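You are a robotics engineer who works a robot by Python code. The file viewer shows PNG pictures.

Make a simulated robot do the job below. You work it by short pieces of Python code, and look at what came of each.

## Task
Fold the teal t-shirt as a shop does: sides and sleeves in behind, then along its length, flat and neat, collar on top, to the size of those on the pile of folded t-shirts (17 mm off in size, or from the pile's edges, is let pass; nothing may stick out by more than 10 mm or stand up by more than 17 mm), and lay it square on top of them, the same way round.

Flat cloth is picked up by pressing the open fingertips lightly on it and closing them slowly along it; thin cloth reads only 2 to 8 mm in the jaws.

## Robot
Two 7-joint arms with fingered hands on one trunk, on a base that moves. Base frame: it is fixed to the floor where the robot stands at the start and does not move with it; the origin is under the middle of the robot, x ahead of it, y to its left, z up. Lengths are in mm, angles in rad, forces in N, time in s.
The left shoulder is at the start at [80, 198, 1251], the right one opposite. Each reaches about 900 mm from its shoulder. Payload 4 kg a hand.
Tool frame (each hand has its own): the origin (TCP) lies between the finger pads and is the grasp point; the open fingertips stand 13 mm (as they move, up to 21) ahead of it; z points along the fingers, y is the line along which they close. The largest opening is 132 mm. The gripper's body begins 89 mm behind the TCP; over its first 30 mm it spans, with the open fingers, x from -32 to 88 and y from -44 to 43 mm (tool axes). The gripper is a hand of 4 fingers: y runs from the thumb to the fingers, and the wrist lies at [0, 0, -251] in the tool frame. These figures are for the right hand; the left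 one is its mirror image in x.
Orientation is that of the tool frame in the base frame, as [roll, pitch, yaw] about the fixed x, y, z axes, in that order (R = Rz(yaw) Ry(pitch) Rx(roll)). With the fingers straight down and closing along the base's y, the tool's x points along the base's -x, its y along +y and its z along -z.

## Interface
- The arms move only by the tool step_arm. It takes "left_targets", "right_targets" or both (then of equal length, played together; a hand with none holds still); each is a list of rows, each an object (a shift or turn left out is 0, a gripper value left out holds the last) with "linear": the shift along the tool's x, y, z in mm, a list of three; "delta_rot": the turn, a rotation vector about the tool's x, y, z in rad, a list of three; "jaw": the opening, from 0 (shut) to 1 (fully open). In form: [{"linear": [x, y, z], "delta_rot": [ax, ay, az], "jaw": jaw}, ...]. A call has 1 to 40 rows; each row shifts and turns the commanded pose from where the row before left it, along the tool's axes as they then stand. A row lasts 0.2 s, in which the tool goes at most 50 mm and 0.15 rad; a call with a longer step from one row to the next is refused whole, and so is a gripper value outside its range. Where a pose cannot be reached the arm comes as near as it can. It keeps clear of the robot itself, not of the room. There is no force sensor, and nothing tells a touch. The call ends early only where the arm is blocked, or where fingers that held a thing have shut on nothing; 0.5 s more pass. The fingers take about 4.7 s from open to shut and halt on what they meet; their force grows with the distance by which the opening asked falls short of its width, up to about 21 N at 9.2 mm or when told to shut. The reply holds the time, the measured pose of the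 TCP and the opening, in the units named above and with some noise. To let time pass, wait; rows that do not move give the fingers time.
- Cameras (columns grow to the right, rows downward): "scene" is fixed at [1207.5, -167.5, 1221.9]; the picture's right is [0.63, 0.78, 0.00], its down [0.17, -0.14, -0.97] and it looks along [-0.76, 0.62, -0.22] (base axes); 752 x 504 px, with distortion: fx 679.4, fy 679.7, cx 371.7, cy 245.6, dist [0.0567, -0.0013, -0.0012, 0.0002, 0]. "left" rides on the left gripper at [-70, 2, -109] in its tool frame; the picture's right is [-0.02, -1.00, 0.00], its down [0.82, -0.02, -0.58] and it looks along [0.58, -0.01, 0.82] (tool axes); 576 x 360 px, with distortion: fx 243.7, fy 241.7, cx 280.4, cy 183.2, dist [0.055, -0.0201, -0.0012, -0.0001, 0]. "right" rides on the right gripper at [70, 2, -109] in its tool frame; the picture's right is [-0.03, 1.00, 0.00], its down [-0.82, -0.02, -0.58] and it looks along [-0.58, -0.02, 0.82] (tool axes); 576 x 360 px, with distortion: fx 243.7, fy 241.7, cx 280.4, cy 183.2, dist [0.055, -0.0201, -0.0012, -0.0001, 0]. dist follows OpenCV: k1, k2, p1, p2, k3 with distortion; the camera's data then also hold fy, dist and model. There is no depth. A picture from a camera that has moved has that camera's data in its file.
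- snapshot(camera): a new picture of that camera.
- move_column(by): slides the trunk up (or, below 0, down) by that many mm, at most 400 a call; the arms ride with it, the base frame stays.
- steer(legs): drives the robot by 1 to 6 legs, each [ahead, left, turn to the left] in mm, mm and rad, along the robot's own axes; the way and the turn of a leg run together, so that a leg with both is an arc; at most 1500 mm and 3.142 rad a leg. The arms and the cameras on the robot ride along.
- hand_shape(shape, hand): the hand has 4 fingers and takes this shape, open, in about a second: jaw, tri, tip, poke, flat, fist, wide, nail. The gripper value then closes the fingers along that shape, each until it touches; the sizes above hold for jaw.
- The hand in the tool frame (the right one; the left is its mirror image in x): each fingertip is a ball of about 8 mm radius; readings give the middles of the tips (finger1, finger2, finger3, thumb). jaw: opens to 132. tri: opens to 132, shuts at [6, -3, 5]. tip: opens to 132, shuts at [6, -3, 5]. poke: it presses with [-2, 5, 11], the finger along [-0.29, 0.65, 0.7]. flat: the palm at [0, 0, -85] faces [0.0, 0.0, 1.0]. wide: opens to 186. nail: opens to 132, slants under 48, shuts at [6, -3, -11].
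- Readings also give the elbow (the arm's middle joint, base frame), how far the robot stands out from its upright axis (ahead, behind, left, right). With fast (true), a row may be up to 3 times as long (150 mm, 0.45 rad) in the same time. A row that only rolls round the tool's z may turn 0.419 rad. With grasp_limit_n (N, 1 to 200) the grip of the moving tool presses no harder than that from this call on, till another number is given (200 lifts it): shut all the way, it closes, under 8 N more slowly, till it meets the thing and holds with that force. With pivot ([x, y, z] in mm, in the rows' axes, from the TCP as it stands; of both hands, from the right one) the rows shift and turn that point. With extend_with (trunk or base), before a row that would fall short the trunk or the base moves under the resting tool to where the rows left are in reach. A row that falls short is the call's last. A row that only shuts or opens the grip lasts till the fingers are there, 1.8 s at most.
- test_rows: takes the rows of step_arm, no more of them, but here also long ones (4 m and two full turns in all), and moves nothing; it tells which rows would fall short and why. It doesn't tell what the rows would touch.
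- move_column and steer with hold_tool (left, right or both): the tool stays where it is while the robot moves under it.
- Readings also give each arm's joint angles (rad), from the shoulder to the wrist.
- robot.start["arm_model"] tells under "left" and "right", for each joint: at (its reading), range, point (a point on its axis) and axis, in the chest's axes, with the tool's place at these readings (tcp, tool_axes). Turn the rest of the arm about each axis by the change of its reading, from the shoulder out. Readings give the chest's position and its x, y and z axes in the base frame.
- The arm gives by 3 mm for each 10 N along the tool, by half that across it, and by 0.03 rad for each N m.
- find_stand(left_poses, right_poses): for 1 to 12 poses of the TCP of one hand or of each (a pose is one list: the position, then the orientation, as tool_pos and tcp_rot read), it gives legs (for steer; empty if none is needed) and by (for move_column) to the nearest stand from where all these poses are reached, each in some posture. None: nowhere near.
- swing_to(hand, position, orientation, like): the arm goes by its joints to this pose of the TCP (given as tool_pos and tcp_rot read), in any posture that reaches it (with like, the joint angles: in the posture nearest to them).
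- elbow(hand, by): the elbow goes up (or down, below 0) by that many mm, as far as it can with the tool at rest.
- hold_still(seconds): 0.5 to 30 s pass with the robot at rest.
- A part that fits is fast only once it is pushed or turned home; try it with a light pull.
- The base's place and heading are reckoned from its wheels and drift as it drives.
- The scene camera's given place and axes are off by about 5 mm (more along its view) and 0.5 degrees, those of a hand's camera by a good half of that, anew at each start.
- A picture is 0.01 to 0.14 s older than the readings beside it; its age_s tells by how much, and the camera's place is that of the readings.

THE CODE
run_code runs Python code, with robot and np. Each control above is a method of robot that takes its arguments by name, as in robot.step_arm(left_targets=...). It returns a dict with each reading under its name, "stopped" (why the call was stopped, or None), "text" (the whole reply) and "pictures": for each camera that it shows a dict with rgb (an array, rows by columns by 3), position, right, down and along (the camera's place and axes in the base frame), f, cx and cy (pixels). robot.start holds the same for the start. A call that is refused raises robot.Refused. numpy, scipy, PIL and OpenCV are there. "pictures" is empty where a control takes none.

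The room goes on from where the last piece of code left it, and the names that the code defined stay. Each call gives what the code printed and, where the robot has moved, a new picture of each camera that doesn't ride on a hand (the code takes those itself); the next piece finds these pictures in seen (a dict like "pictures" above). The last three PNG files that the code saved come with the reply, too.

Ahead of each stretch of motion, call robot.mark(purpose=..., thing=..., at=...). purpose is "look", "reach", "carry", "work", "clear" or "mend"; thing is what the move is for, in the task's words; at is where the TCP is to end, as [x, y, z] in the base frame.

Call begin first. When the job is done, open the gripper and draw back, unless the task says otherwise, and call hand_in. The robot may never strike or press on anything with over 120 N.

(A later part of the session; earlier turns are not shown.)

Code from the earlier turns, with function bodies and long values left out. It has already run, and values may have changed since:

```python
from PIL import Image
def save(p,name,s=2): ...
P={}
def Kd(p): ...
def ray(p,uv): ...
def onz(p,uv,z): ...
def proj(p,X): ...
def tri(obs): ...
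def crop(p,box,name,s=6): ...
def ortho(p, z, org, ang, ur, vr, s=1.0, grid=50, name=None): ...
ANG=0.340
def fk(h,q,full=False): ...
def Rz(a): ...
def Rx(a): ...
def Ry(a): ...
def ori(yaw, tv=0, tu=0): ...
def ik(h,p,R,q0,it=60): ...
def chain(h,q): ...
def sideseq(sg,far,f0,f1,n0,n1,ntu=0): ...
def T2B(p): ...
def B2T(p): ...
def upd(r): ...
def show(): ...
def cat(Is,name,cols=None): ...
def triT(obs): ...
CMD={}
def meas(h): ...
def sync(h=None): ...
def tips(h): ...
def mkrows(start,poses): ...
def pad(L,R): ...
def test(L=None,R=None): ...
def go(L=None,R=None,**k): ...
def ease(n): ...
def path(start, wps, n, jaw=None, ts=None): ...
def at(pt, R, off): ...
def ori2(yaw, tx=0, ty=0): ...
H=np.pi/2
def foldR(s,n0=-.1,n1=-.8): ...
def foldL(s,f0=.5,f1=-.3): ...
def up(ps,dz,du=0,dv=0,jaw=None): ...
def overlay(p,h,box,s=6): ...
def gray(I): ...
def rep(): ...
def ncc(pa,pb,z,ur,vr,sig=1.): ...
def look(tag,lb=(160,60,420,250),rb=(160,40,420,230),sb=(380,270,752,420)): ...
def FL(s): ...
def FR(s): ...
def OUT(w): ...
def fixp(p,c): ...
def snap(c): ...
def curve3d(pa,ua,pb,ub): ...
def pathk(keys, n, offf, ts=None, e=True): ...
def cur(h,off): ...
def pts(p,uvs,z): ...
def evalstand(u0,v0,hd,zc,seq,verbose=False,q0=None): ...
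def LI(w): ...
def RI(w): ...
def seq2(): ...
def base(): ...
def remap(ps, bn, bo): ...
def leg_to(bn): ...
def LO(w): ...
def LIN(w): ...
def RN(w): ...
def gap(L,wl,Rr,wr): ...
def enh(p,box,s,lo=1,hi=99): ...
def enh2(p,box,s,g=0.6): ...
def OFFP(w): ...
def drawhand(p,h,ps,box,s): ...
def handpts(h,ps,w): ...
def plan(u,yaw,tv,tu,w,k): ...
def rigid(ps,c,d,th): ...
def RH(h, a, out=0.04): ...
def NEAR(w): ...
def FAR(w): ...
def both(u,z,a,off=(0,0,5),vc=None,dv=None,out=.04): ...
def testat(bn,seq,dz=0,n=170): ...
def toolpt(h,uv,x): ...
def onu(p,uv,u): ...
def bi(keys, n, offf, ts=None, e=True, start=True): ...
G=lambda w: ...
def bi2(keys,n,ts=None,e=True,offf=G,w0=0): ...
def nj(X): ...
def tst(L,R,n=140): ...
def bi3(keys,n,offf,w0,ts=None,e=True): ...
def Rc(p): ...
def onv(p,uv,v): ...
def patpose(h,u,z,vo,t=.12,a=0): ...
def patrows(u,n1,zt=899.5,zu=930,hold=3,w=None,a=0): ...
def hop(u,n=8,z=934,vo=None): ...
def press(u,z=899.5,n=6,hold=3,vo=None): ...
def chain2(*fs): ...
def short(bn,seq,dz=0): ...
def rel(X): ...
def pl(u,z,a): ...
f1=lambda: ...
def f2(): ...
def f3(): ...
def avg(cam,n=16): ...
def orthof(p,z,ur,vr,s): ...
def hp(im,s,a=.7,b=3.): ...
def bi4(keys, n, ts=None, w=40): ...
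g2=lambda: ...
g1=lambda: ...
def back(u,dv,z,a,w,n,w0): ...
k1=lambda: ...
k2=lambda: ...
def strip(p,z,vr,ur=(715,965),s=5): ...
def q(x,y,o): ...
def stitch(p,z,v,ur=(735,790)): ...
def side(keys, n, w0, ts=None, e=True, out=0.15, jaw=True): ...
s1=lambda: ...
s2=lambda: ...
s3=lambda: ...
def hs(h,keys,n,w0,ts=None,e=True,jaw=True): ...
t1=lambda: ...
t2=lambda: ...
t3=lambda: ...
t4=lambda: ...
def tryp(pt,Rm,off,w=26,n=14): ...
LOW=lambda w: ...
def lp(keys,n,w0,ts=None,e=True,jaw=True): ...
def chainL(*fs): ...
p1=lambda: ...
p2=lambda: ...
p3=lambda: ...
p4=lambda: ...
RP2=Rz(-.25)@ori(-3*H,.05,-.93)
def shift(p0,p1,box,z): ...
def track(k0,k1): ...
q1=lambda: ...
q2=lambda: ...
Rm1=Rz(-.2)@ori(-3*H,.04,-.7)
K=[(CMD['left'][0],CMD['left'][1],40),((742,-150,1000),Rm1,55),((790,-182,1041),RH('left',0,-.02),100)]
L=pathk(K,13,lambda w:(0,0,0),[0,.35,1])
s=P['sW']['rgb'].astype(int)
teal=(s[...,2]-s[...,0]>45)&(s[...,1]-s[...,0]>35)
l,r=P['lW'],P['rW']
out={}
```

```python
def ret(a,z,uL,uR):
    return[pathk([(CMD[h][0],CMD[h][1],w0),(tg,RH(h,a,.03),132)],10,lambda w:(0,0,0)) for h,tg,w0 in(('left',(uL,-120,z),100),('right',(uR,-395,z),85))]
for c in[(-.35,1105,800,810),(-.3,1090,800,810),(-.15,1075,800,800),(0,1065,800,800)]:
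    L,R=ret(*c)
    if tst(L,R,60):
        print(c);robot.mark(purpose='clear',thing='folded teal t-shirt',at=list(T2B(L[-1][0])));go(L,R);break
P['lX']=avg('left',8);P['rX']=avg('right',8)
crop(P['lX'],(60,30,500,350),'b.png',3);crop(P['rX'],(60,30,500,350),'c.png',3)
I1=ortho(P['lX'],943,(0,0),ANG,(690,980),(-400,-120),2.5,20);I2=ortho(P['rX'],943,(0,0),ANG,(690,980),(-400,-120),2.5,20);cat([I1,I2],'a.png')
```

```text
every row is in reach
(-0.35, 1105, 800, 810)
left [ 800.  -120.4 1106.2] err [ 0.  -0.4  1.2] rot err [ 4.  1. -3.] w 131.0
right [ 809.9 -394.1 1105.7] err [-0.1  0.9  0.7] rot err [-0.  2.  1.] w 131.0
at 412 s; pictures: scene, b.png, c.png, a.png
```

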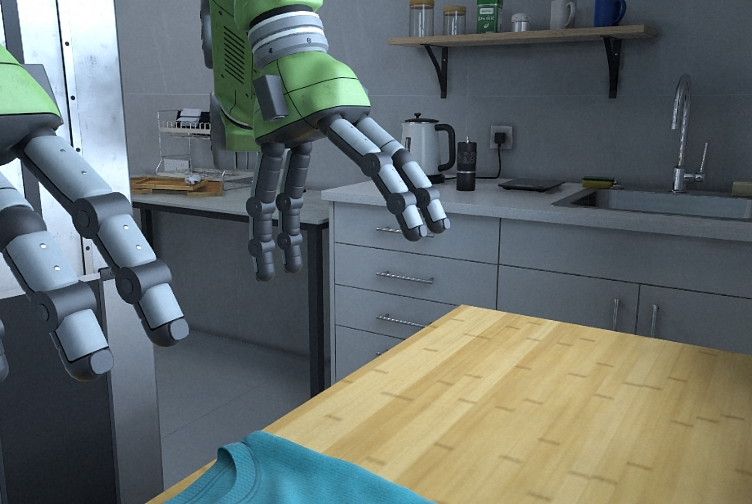

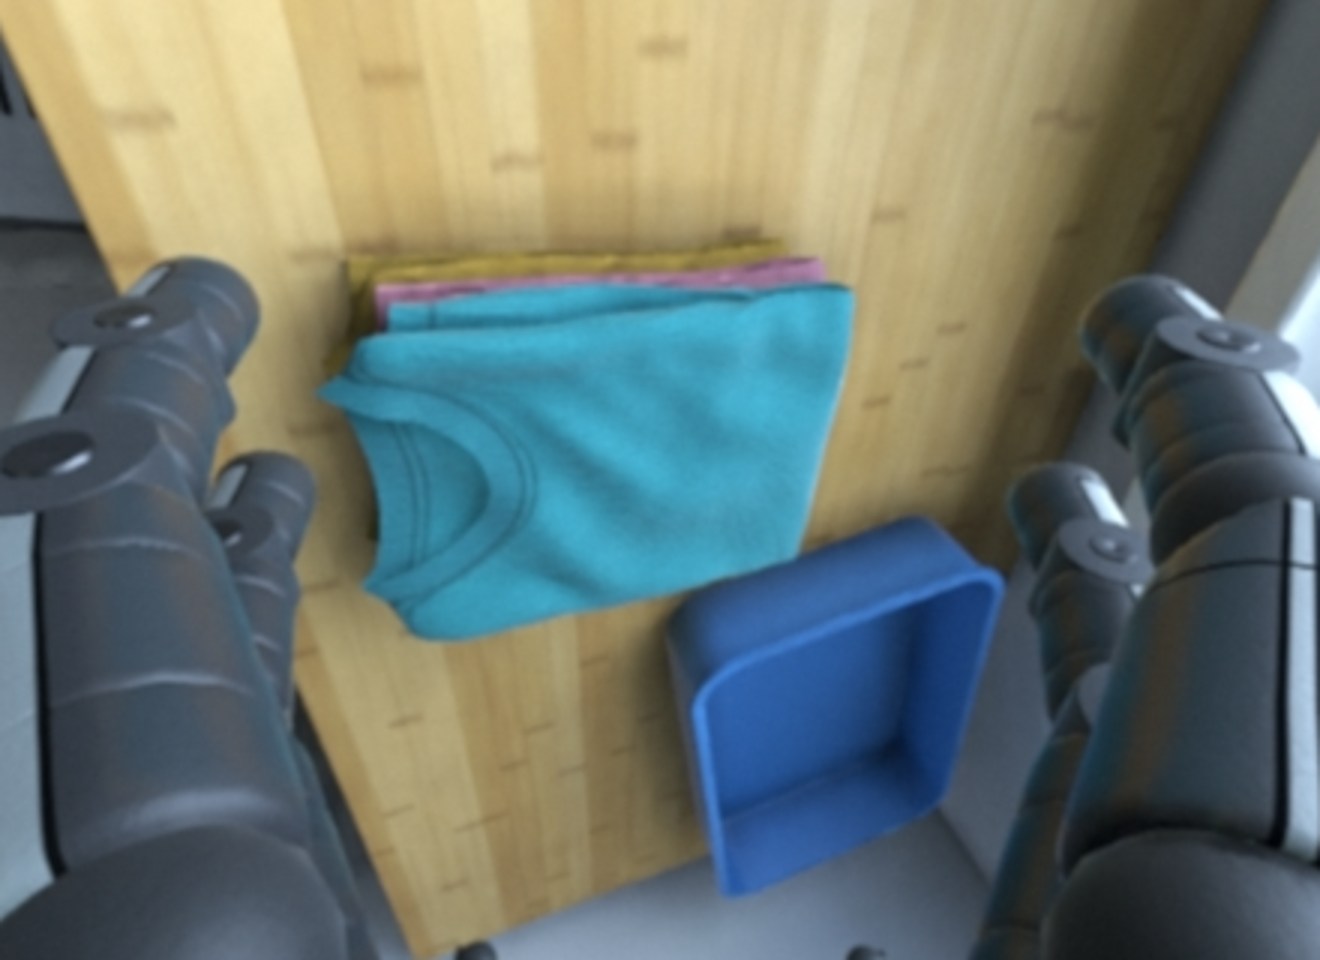

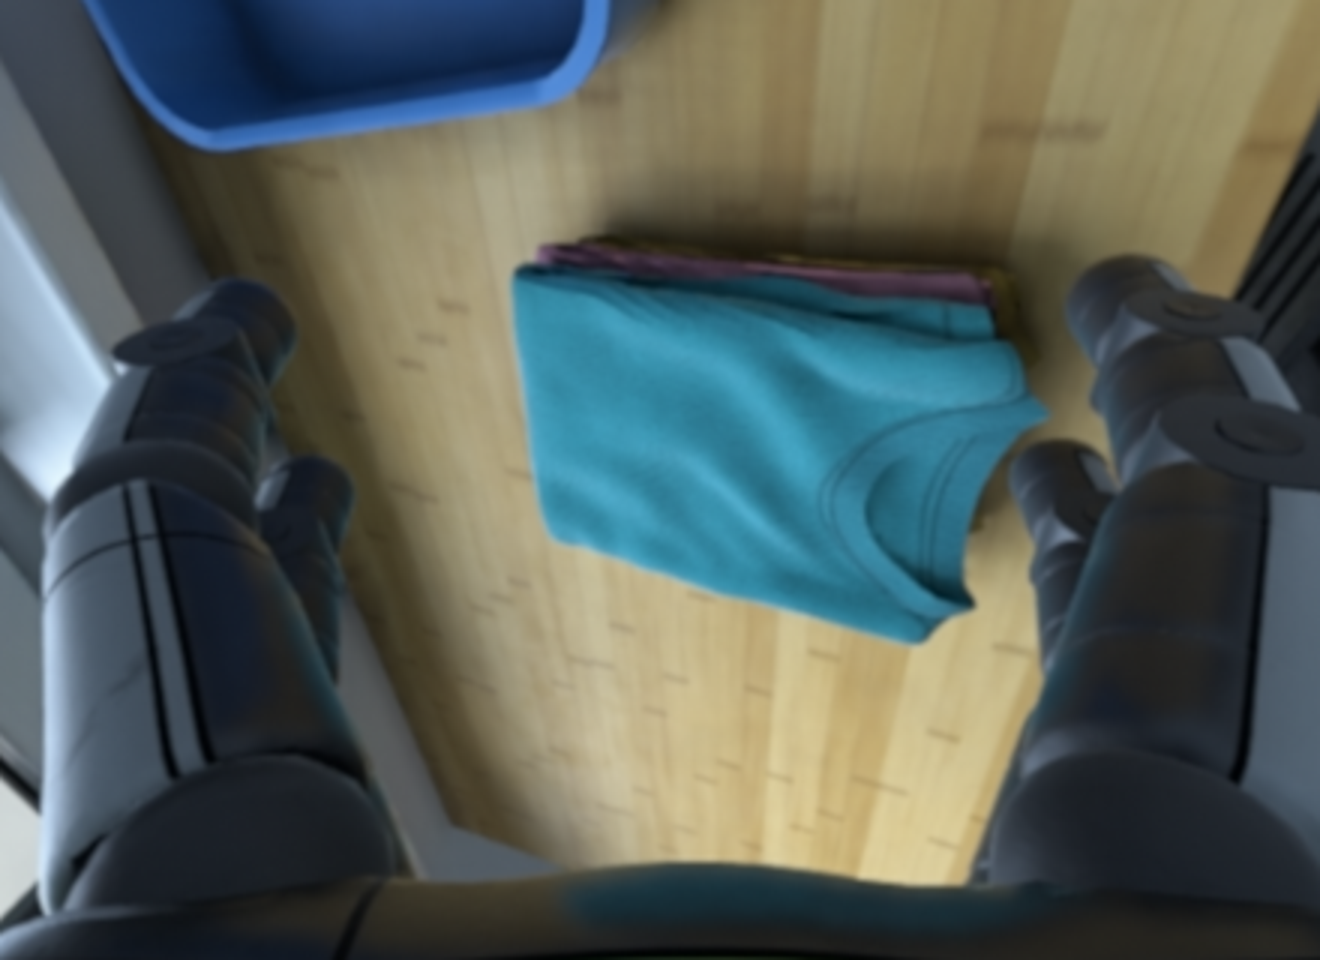

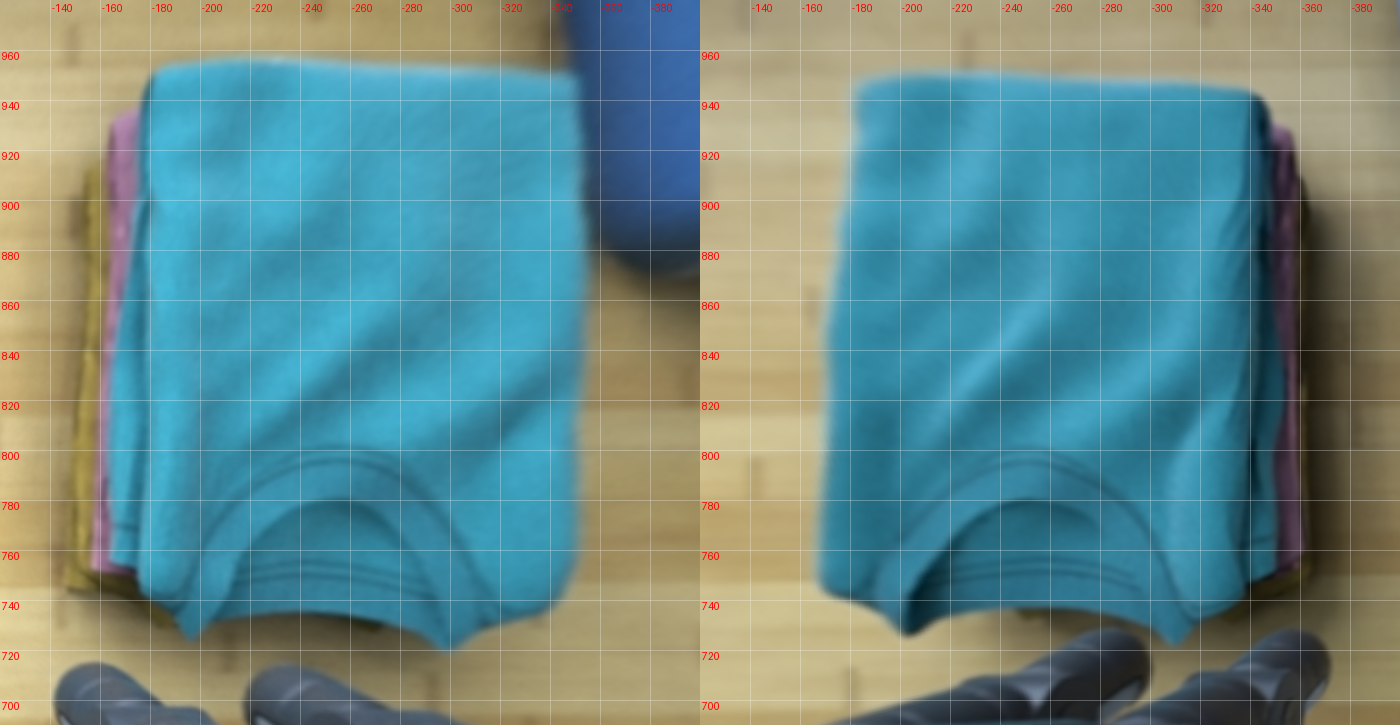

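Request:
hand_in()

```text
Handed in.
```

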